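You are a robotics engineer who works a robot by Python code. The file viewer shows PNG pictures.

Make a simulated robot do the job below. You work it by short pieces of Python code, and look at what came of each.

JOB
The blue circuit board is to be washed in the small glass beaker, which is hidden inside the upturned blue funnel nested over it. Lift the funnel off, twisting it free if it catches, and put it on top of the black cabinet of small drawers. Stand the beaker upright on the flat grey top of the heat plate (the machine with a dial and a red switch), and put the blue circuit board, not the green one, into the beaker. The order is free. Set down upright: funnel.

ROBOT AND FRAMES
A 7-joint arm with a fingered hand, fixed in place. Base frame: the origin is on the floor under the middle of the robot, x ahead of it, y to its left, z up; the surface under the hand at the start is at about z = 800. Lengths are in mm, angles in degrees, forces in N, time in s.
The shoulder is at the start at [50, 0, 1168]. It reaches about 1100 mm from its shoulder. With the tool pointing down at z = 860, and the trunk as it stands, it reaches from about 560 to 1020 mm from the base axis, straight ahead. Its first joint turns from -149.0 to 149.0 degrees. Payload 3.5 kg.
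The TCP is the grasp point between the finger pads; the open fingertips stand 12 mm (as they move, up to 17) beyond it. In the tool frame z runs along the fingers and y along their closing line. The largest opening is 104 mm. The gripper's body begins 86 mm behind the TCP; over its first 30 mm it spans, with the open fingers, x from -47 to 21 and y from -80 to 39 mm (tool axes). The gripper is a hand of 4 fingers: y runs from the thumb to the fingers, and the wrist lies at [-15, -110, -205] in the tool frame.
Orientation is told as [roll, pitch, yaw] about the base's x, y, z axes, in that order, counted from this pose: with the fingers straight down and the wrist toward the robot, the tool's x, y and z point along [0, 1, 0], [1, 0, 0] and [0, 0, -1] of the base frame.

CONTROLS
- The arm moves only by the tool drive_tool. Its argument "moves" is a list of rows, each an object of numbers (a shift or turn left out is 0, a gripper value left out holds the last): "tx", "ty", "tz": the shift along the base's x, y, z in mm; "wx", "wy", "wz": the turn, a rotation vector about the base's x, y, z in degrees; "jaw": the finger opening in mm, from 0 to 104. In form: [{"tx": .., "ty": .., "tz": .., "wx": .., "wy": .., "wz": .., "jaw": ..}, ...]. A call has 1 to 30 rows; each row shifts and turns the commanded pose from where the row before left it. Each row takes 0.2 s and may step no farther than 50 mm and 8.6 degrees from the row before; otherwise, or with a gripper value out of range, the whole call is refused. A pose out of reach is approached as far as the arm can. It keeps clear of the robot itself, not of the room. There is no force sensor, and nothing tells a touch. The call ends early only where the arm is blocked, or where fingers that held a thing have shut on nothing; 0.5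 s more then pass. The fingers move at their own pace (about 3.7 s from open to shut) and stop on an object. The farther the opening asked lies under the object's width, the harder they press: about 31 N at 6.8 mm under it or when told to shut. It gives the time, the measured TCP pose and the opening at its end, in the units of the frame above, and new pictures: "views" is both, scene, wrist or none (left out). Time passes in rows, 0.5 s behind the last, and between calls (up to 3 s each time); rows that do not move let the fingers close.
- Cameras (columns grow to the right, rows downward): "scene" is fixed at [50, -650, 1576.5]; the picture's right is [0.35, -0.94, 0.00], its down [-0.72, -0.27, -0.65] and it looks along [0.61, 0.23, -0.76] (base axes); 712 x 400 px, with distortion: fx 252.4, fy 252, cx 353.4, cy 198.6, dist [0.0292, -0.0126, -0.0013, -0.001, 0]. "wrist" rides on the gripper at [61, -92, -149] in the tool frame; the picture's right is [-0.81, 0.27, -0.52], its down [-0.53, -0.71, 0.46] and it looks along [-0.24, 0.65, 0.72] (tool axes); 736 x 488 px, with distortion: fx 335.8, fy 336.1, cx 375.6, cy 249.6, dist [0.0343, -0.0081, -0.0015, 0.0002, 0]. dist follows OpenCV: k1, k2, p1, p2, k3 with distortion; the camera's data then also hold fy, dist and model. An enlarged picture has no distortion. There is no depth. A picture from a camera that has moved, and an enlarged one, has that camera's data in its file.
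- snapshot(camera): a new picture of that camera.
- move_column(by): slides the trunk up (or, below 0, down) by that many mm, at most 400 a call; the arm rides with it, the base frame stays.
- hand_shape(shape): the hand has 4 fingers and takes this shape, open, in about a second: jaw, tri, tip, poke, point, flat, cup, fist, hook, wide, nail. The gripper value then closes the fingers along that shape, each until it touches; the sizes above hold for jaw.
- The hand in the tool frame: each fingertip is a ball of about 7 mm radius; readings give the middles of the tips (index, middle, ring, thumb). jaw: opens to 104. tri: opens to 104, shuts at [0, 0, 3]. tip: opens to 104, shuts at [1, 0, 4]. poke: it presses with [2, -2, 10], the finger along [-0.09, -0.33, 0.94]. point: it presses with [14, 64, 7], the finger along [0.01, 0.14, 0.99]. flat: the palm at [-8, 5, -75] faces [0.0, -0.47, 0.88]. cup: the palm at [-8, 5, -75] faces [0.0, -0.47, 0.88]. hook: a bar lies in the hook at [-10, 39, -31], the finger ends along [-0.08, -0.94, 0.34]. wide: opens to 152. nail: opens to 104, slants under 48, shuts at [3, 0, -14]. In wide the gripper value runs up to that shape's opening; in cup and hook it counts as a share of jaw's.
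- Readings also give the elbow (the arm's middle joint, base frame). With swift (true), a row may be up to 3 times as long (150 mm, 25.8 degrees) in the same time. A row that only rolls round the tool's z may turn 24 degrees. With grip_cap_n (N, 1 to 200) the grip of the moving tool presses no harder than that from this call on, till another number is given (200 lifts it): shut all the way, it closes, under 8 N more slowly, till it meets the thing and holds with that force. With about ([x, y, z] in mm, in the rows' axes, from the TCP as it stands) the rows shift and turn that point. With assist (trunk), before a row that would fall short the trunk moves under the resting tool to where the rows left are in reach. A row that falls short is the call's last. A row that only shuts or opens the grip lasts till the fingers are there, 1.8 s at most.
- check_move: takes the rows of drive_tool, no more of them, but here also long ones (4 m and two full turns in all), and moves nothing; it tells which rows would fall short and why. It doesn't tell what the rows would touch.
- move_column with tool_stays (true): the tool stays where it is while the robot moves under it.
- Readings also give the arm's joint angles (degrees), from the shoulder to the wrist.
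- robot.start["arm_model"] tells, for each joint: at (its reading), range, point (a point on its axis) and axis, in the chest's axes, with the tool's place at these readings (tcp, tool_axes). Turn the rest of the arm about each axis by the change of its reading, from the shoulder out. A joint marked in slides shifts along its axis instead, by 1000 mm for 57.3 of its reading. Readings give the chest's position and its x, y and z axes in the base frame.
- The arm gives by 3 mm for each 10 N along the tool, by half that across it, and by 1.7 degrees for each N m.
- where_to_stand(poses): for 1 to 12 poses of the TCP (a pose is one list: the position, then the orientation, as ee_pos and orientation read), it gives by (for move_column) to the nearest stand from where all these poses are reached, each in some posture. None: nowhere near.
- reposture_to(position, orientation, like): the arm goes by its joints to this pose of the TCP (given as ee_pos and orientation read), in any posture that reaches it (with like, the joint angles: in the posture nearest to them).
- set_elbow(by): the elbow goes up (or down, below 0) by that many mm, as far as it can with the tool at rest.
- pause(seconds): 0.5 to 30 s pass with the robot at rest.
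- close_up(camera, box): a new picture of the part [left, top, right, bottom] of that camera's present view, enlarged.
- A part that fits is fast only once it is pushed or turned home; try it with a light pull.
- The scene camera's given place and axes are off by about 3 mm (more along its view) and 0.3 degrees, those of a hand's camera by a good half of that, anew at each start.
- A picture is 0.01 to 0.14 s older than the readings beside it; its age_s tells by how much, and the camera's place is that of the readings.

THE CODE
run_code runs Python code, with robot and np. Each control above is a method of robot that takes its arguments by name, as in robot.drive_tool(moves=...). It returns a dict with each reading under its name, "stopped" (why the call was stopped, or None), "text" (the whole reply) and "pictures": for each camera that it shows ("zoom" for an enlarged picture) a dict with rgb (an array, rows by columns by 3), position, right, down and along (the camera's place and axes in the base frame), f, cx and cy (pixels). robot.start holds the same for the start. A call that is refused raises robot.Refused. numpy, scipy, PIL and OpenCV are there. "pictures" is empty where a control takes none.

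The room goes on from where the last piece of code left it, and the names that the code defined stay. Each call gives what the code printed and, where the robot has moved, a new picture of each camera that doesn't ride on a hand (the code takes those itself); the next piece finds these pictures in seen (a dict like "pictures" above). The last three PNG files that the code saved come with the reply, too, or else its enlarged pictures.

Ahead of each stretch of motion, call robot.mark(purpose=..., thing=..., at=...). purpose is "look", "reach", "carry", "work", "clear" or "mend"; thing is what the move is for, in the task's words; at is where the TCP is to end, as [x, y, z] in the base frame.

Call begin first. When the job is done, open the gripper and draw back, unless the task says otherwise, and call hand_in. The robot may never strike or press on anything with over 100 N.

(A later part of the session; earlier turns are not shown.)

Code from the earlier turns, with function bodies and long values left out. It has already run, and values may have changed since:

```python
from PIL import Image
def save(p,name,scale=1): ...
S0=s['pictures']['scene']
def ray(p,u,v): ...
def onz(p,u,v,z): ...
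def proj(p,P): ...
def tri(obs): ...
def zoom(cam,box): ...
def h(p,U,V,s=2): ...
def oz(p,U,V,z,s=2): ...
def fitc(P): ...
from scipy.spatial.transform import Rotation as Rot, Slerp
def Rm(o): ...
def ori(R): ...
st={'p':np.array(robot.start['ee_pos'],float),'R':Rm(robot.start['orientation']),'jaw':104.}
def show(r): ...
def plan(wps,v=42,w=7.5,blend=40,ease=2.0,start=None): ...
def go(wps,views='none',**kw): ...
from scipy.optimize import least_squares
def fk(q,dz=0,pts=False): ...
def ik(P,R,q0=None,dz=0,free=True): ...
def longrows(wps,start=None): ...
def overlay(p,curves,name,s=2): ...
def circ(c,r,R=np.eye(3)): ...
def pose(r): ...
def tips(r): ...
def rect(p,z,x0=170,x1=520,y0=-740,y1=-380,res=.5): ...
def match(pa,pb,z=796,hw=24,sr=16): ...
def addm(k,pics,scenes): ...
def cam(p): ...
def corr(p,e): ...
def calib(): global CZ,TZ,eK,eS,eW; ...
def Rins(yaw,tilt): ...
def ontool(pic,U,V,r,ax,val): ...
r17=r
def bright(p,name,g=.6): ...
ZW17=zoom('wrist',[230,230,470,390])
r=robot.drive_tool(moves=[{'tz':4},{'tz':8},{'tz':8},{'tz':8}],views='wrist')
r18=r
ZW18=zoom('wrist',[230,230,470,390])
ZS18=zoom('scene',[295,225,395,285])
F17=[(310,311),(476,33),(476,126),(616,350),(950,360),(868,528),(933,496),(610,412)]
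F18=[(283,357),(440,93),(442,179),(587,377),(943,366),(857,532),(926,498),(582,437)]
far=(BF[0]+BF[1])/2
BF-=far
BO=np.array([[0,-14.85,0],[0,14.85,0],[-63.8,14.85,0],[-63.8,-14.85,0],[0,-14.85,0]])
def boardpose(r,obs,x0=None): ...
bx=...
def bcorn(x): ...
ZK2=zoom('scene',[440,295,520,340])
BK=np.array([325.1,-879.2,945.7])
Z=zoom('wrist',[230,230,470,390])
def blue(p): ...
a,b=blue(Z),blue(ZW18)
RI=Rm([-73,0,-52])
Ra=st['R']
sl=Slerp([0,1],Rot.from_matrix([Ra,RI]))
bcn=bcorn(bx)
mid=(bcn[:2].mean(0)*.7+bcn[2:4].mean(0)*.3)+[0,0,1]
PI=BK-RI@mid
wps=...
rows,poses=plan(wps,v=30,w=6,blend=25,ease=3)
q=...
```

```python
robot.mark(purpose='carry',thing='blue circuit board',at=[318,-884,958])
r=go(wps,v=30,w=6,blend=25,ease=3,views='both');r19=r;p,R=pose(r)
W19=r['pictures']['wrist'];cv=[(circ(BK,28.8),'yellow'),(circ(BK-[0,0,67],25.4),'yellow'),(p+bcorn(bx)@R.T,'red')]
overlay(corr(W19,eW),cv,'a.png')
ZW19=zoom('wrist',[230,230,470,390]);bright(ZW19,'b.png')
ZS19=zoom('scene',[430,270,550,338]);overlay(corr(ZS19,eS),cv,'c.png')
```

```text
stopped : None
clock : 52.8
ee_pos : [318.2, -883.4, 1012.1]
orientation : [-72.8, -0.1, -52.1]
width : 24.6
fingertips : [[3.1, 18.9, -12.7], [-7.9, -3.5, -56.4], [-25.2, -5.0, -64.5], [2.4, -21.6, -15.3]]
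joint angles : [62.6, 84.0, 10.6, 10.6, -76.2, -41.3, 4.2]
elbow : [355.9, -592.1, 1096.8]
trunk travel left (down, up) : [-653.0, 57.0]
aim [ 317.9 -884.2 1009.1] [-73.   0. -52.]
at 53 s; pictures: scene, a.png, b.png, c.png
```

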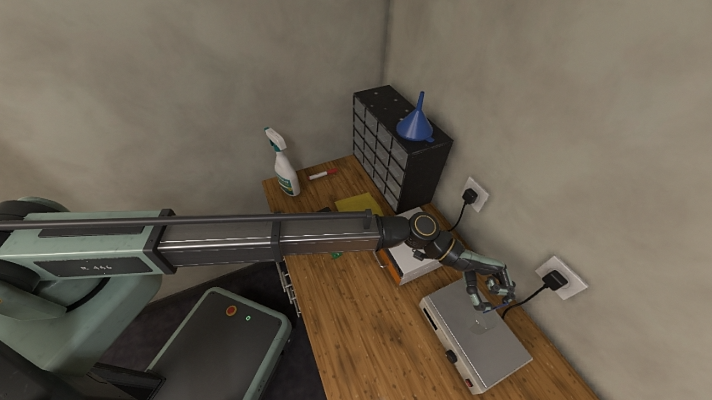

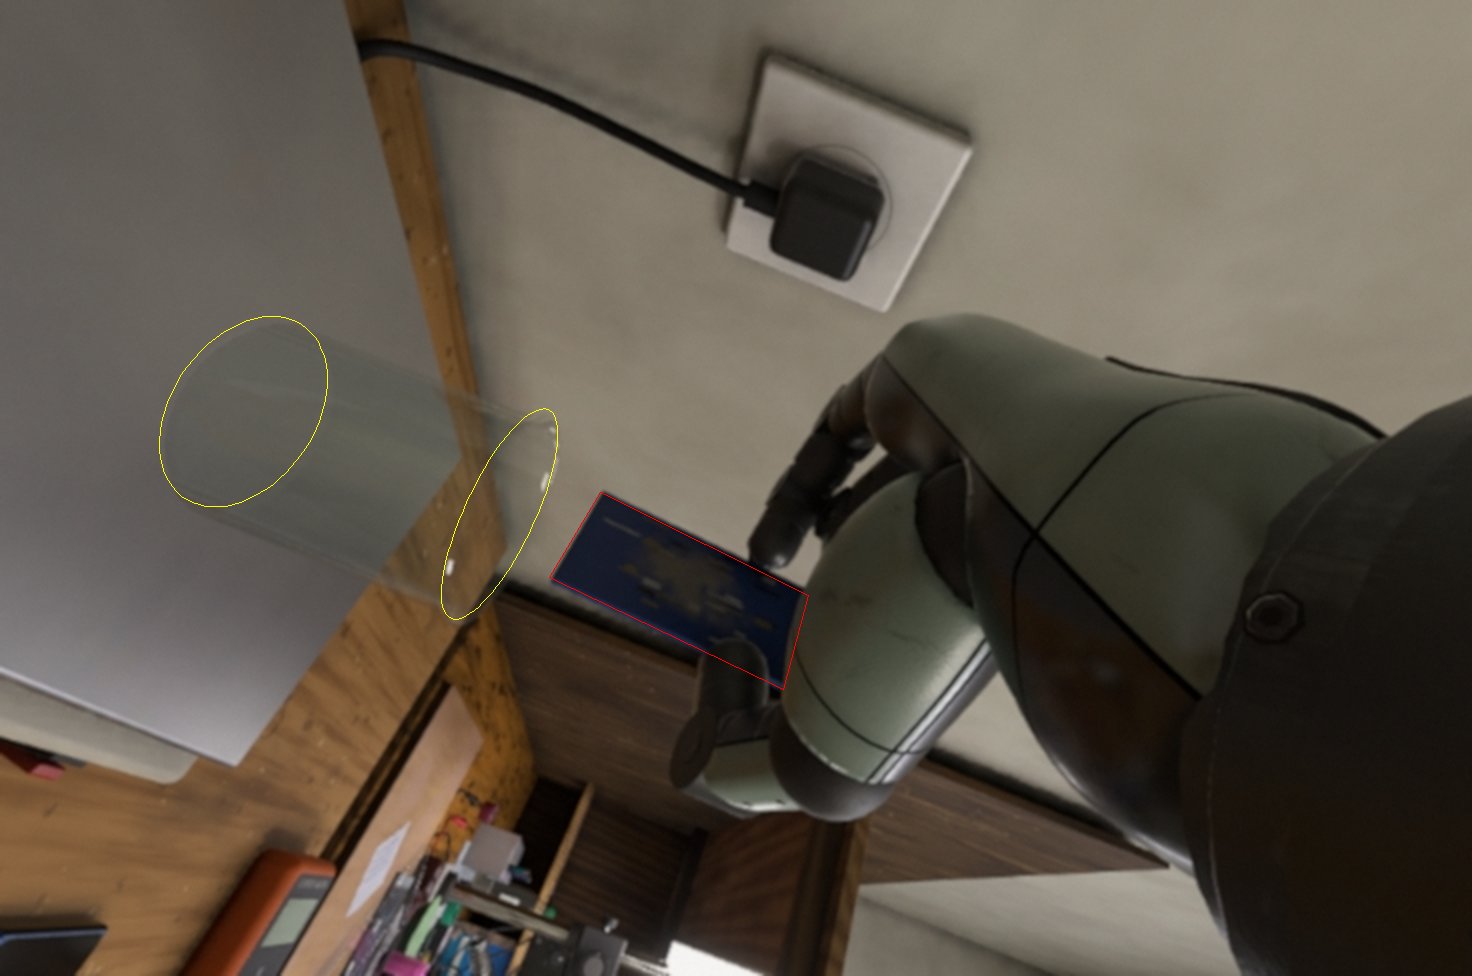

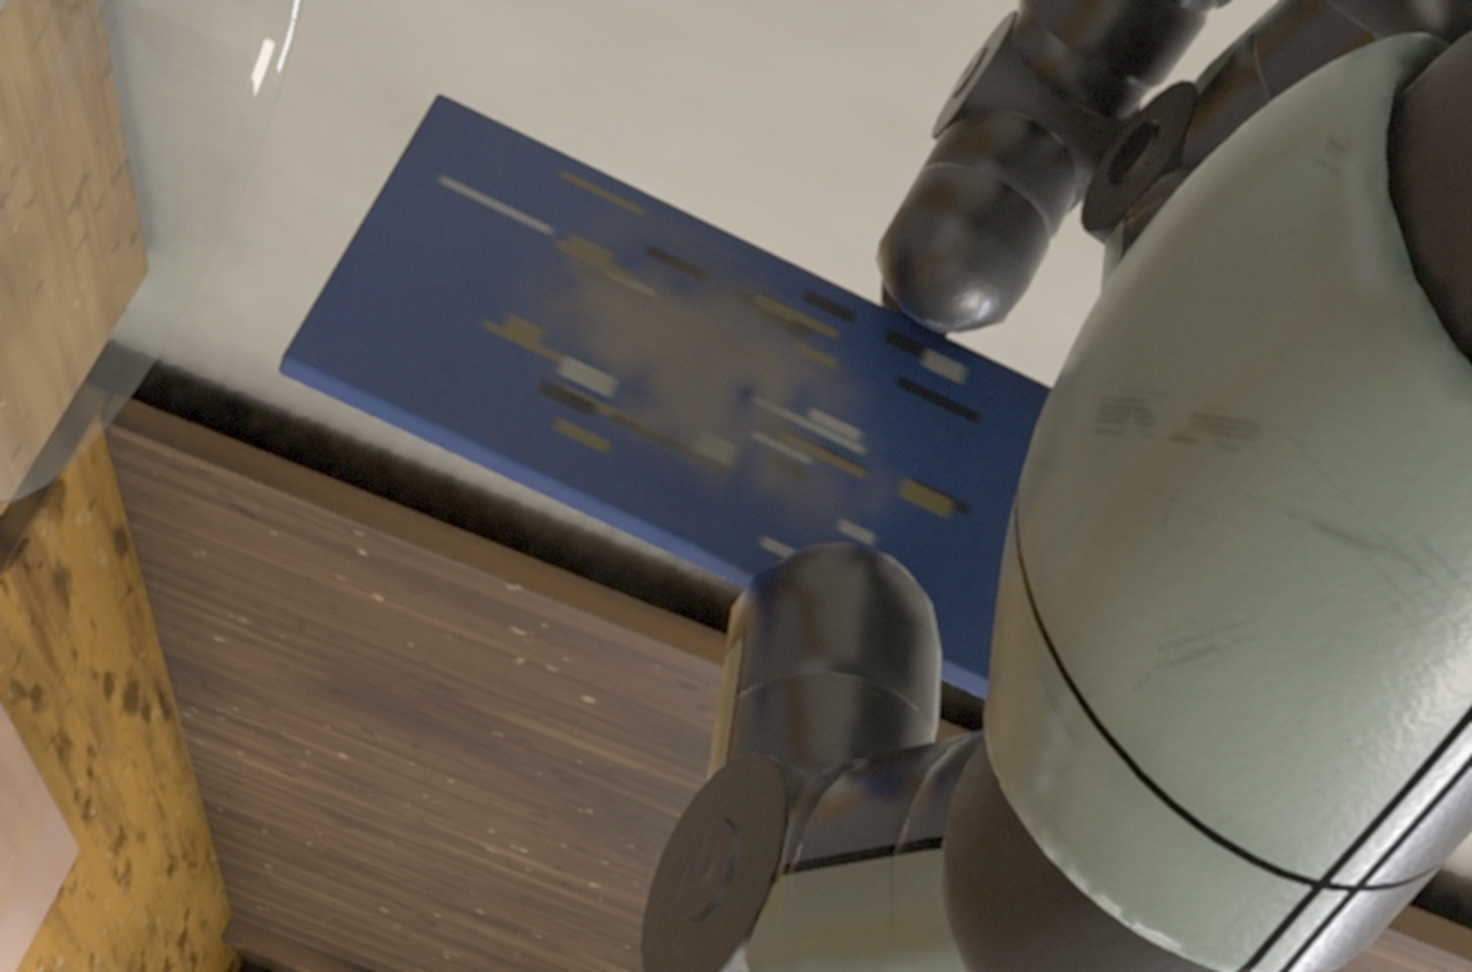

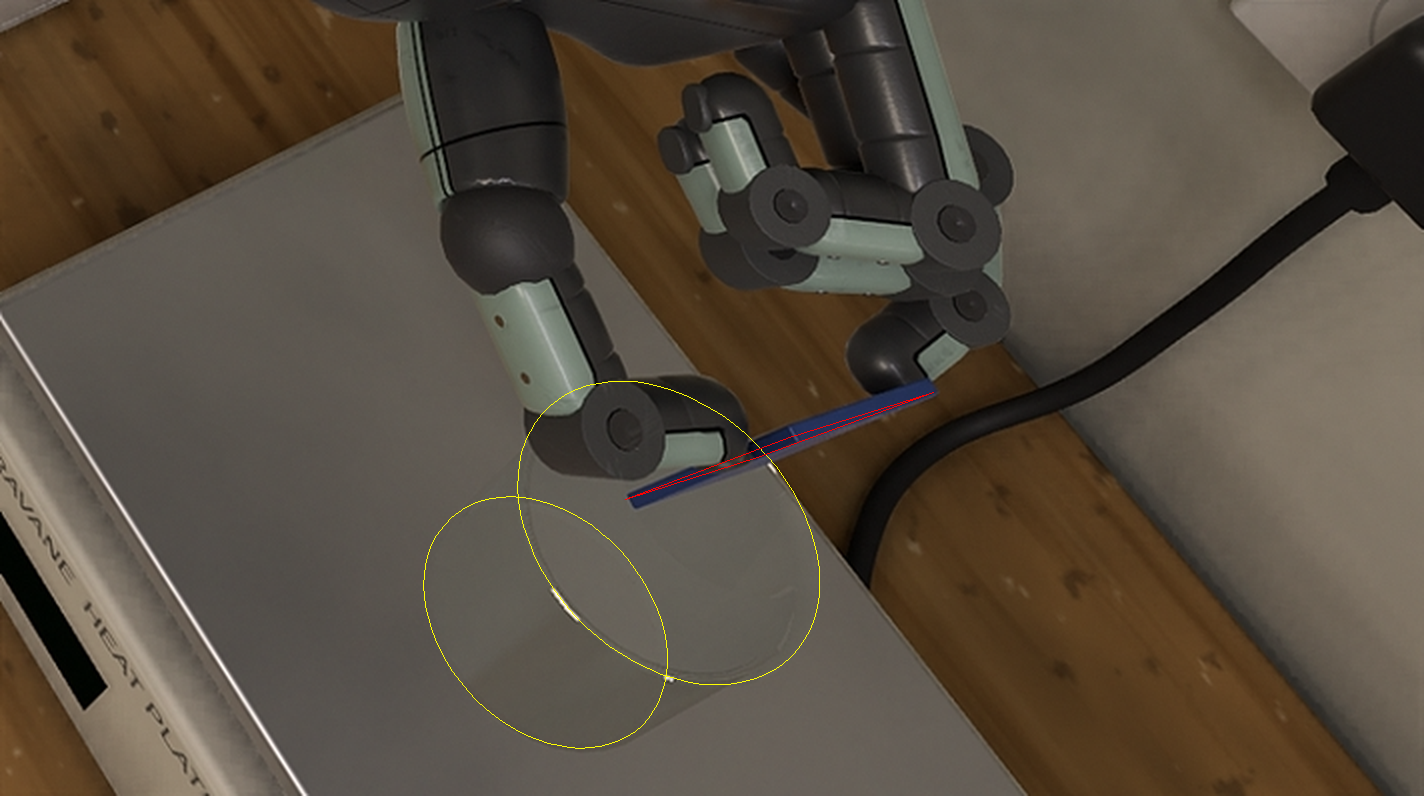

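```python
robot.mark(purpose='carry',thing='blue circuit board',at=[318,-884,957])
r=go([((317.9,-884.2,955.5),None,0)],v=12,ease=2.5,views='both');r20=r;p,R=pose(r)
cv=[(circ(BK,28.8),'yellow'),(circ(BK-[0,0,67],25.4),'yellow'),(p+bcorn(bx)@R.T,'red')];print(p+bcorn(bx)@R.T,tips(r))
ZW20=zoom('wrist',[170,180,485,390]);bright(ZW20,'a.png',.7)
ZS20=zoom('scene',[430,275,550,343]);overlay(corr(ZS20,eS),cv,'b.png')
```

```text
stopped : None
clock : 54.5
ee_pos : [318.7, -884.8, 958.0]
orientation : [-72.8, 0.0, -52.1]
width : 24.6
fingertips : [[3.1, 18.9, -12.7], [-7.9, -3.5, -56.4], [-25.2, -5.0, -64.5], [2.4, -21.6, -15.3]]
joint angles : [62.5, 80.0, 10.8, 10.8, -80.8, -40.6, 10.1]
elbow : [356.9, -590.2, 1051.7]
trunk travel left (down, up) : [-653.0, 57.0]
aim [ 317.9 -884.2  955.5] [-73.   0. -52.]
[[ 320.  -865.7  910.7]
 [ 337.4 -889.8  910.7]
 [ 330.9 -894.6  974. ]
 [ 313.5 -870.5  974. ]
 [ 320.  -865.7  910.7]] [[ 340.6 -891.7  958.8]
 [ 357.2 -850.4  982.2]
 [ 358.4 -847.6 1001.1]
 [ 317.5 -858.3  960.2]]
at 54 s; pictures: scene, a.png, b.png
```

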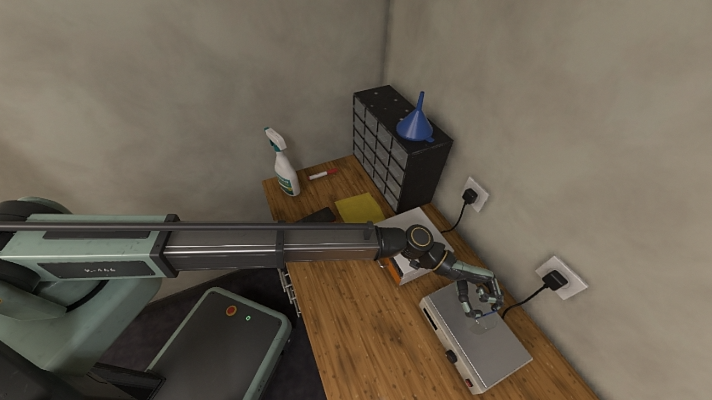

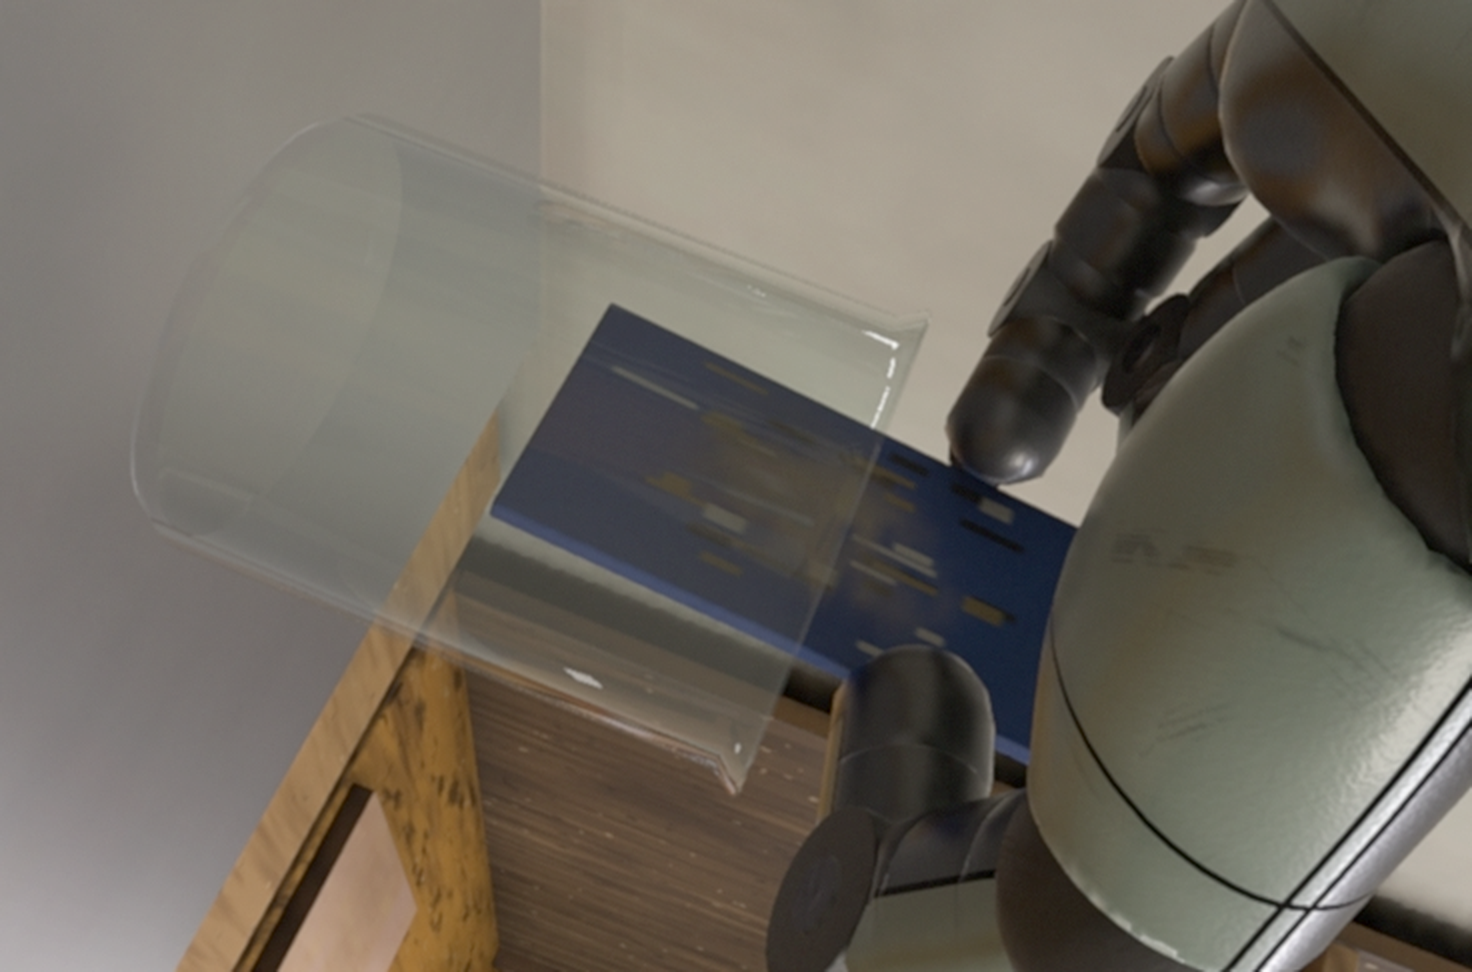

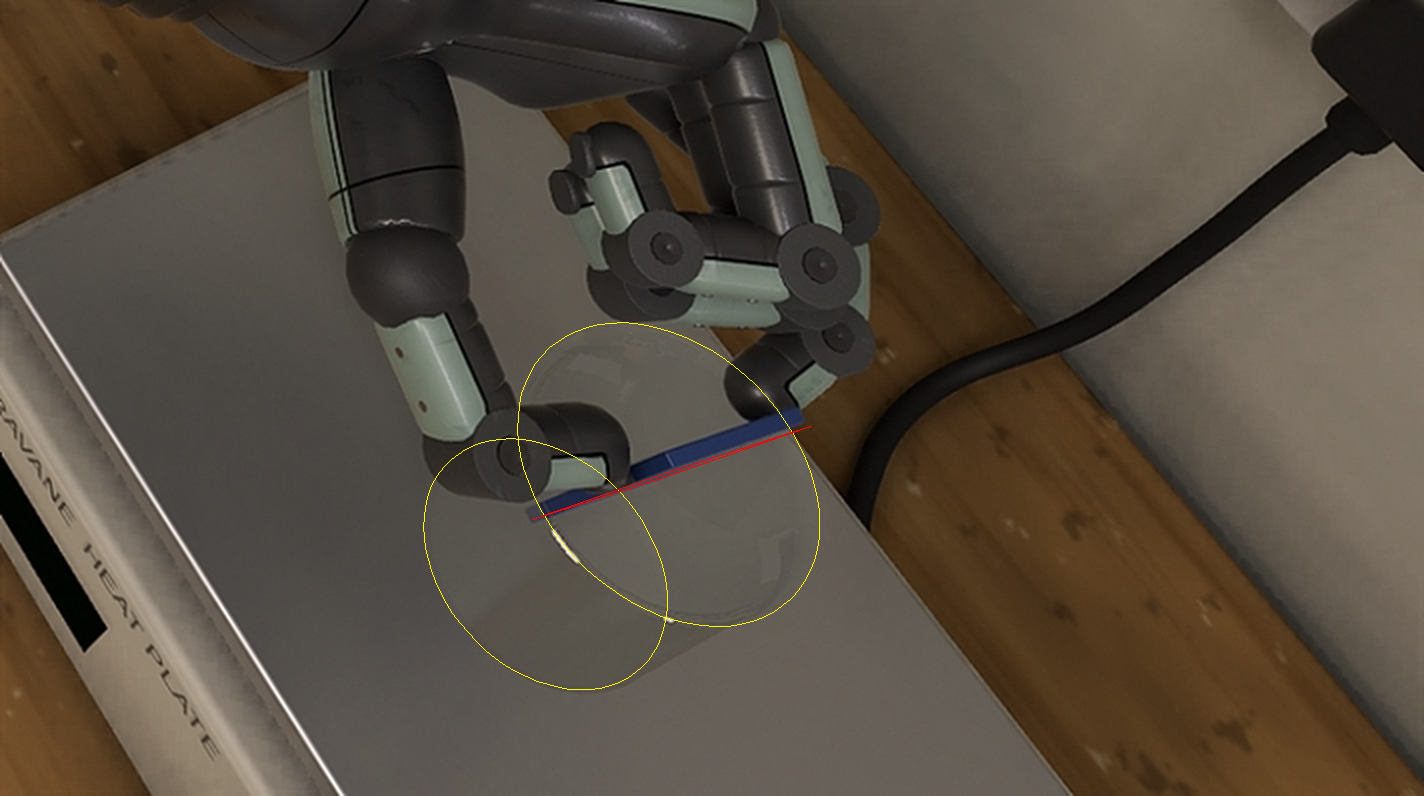

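```python
robot.mark(purpose='clear',thing='blue circuit board',at=[318,-884,955])
r=robot.drive_tool(moves=[{'tz':-1.5},{'tz':-1.2},{'jaw':40}],views='both');st['jaw']=40;st['p']=st['p']+[0,0,-2.7];show(r)
ZW21=zoom('wrist',[170,180,485,390]);bright(ZW21,'a.png',.7)
ZS21=zoom('scene',[430,275,550,343]);overlay(corr(ZS21,eS),cv[:2],'b.png')
```

```text
stopped : None
clock : 56.2
ee_pos : [319.1, -885.1, 955.1]
orientation : [-72.8, -0.1, -52.1]
width : 40.9
fingertips : [[1.1, 26.4, -13.9], [-9.1, -4.5, -48.1], [-23.8, -6.8, -56.3], [0.9, -27.9, -14.5]]
joint angles : [62.6, 79.8, 10.8, 10.8, -81.0, -40.5, 10.4]
elbow : [359.2, -592.0, 1047.7]
trunk travel left (down, up) : [-653.0, 57.0]
at 56 s; pictures: scene, a.png, b.png
```

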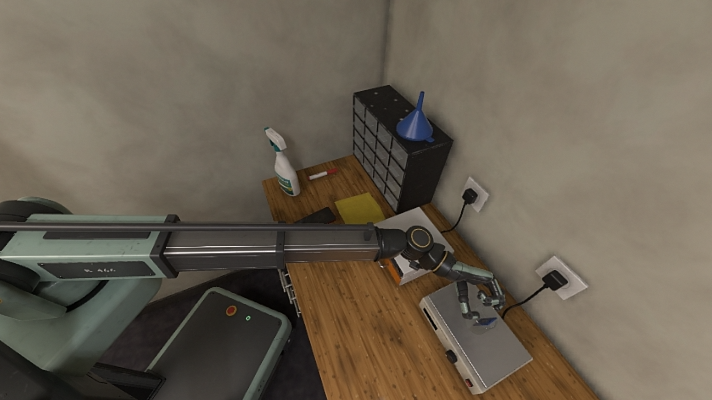

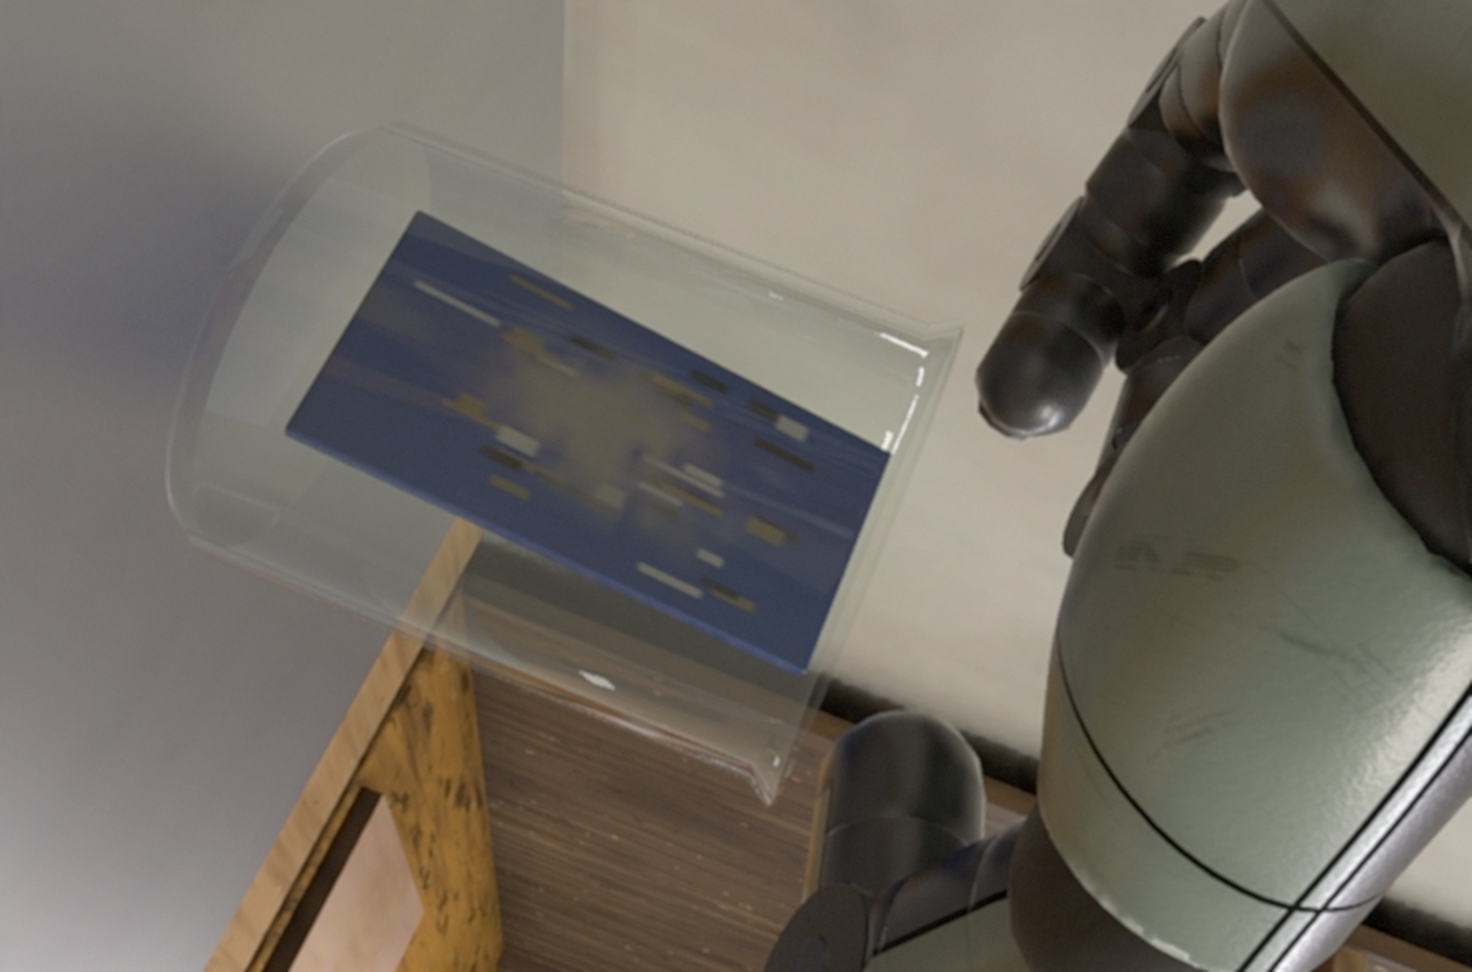

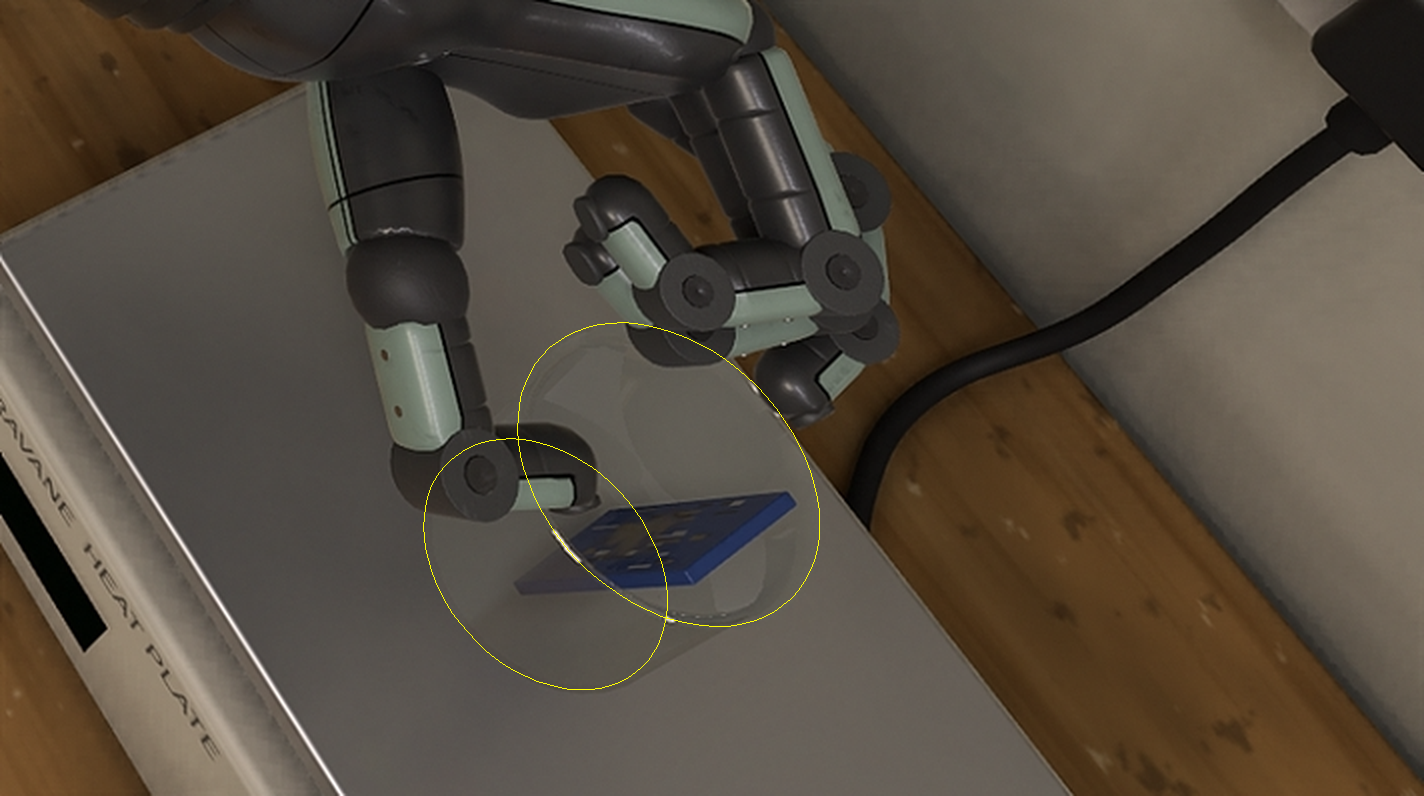

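```python
robot.mark(purpose='clear',thing='small glass beaker',at=[300,-770,1090])
wps=[((318,-880,995),None,44),((300,-770,1090),None,90)]
rows,_=plan(wps,v=26,blend=18);c=robot.check_move(moves=rows)['text'];print(len(rows),c)
if 'every row' in c:
    r=go(wps,v=26,blend=18,views='both')
    SE=r['pictures']['scene'];Image.fromarray(np.vstack([S0['rgb'][60:,240:620],SE['rgb'][60:,240:620]])).resize((760,1360),Image.LANCZOS).save('a.png')
    ZE=zoom('scene',[370,270,590,400]);save(ZE,'b.png',2)
    ZE2=zoom('scene',[290,75,530,220]);save(ZE2,'c.png',2)
```

```text
10 every row is in reach
fingertips at the last pose, as now bent (base frame): [[328.0, -783.0, 1095.0], [332.0, -740.0, 1114.0], [333.0, -736.0, 1132.0], [295.0, -739.0, 1095.0]]
stopped : None
clock : 58.8
ee_pos : [299.6, -770.1, 1092.3]
orientation : [-72.7, -0.1, -52.1]
width : 92.6
fingertips : [[0.6, 51.0, 5.2], [-8.0, -4.2, -47.0], [-23.8, -6.8, -56.3], [0.8, -53.1, 2.9]]
joint angles : [59.4, 90.0, 7.3, 7.3, -71.0, -46.1, -2.8]
elbow : [335.0, -475.8, 1165.9]
trunk travel left (down, up) : [-653.0, 57.0]
aim [ 300. -770. 1090.] [-73.   0. -52.]
at 59 s; pictures: scene, a.png, b.png, c.png
```

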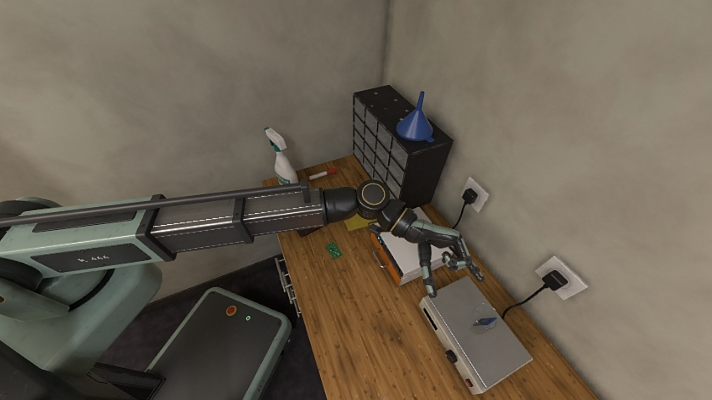

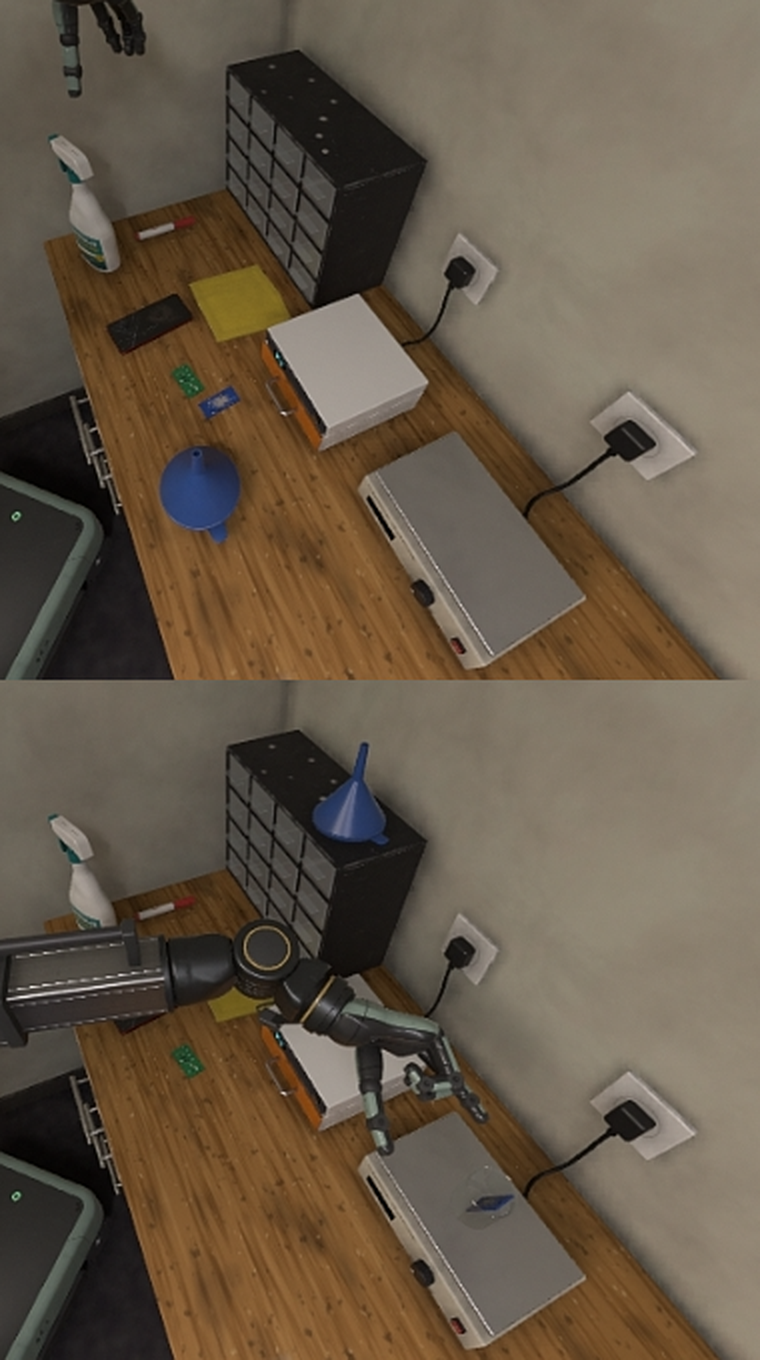

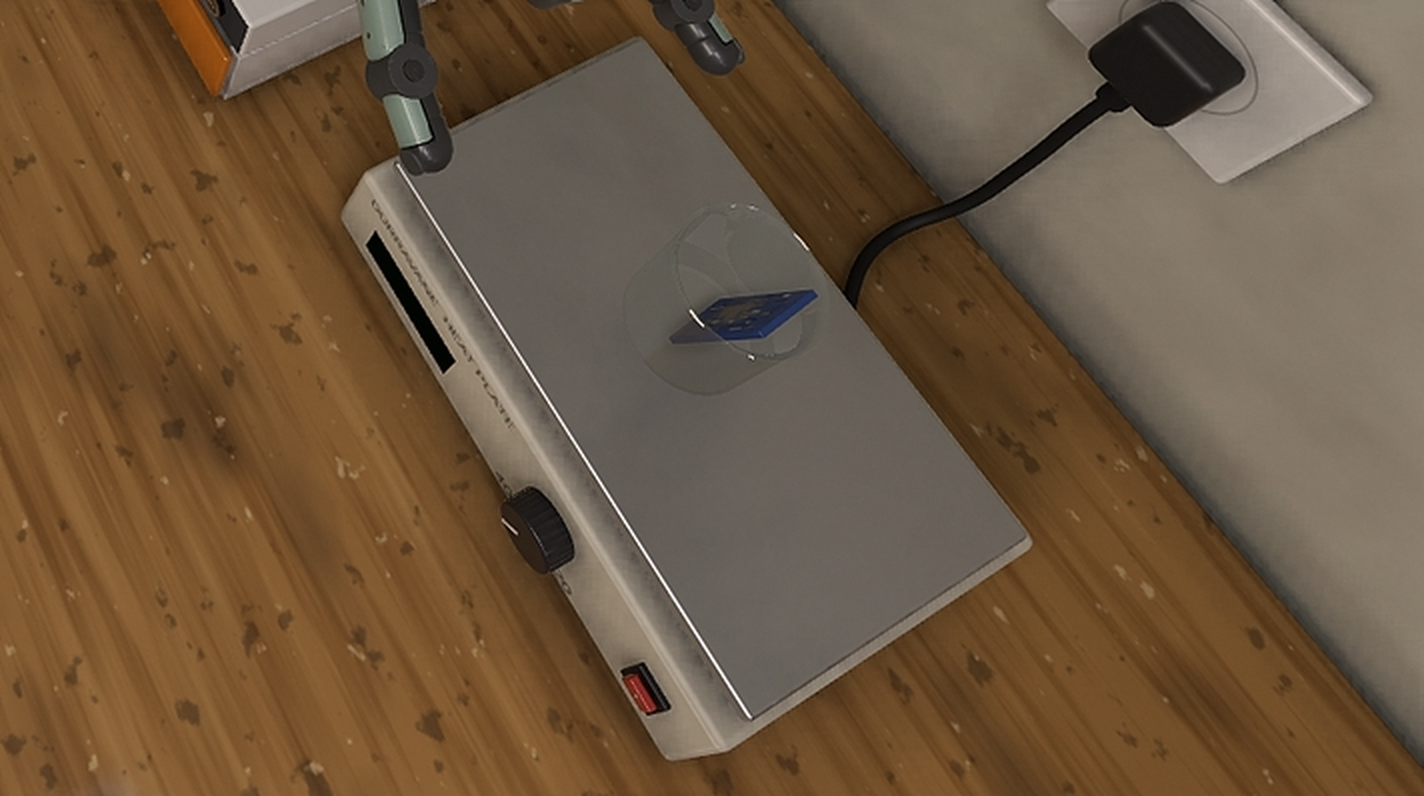

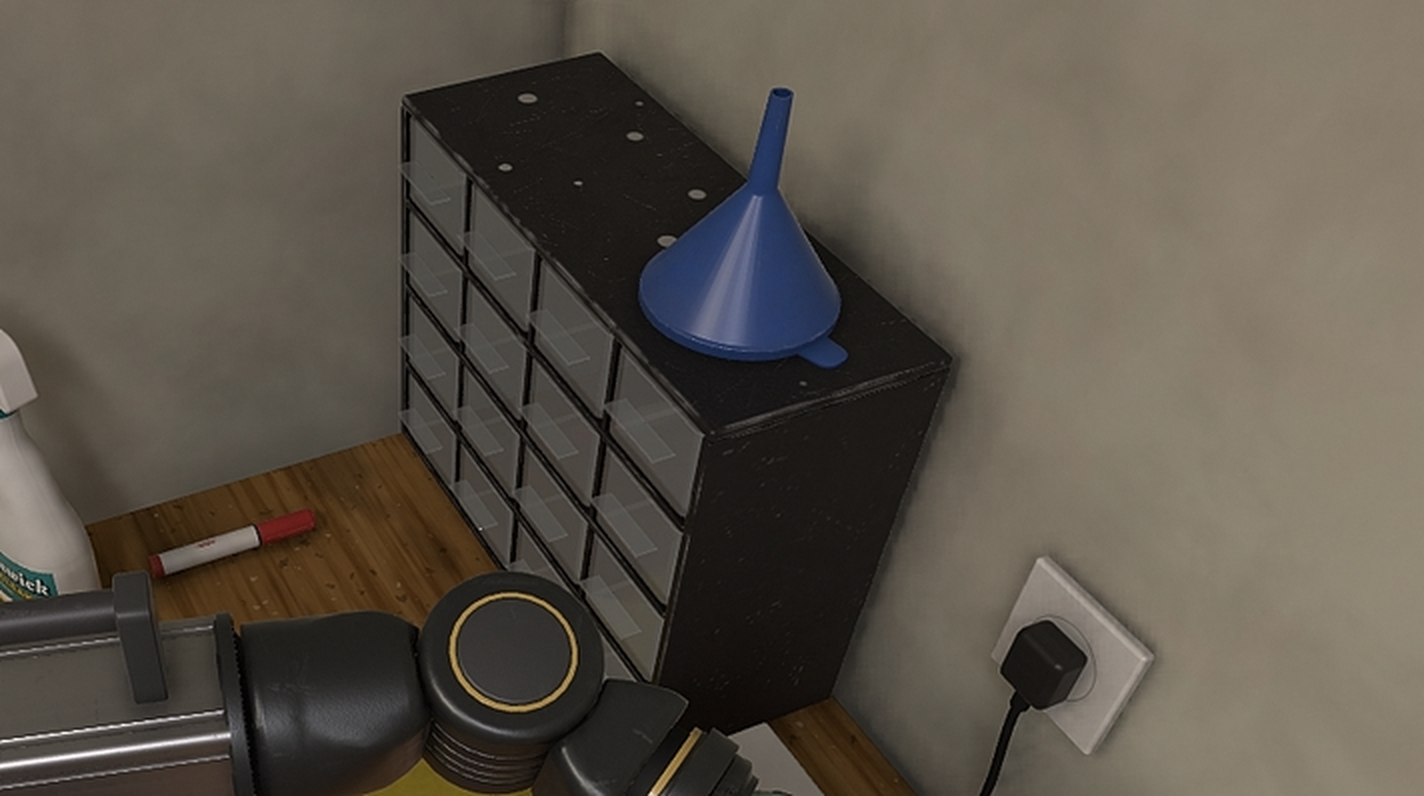

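Request:
hand_in()

```text
Handed in.
```

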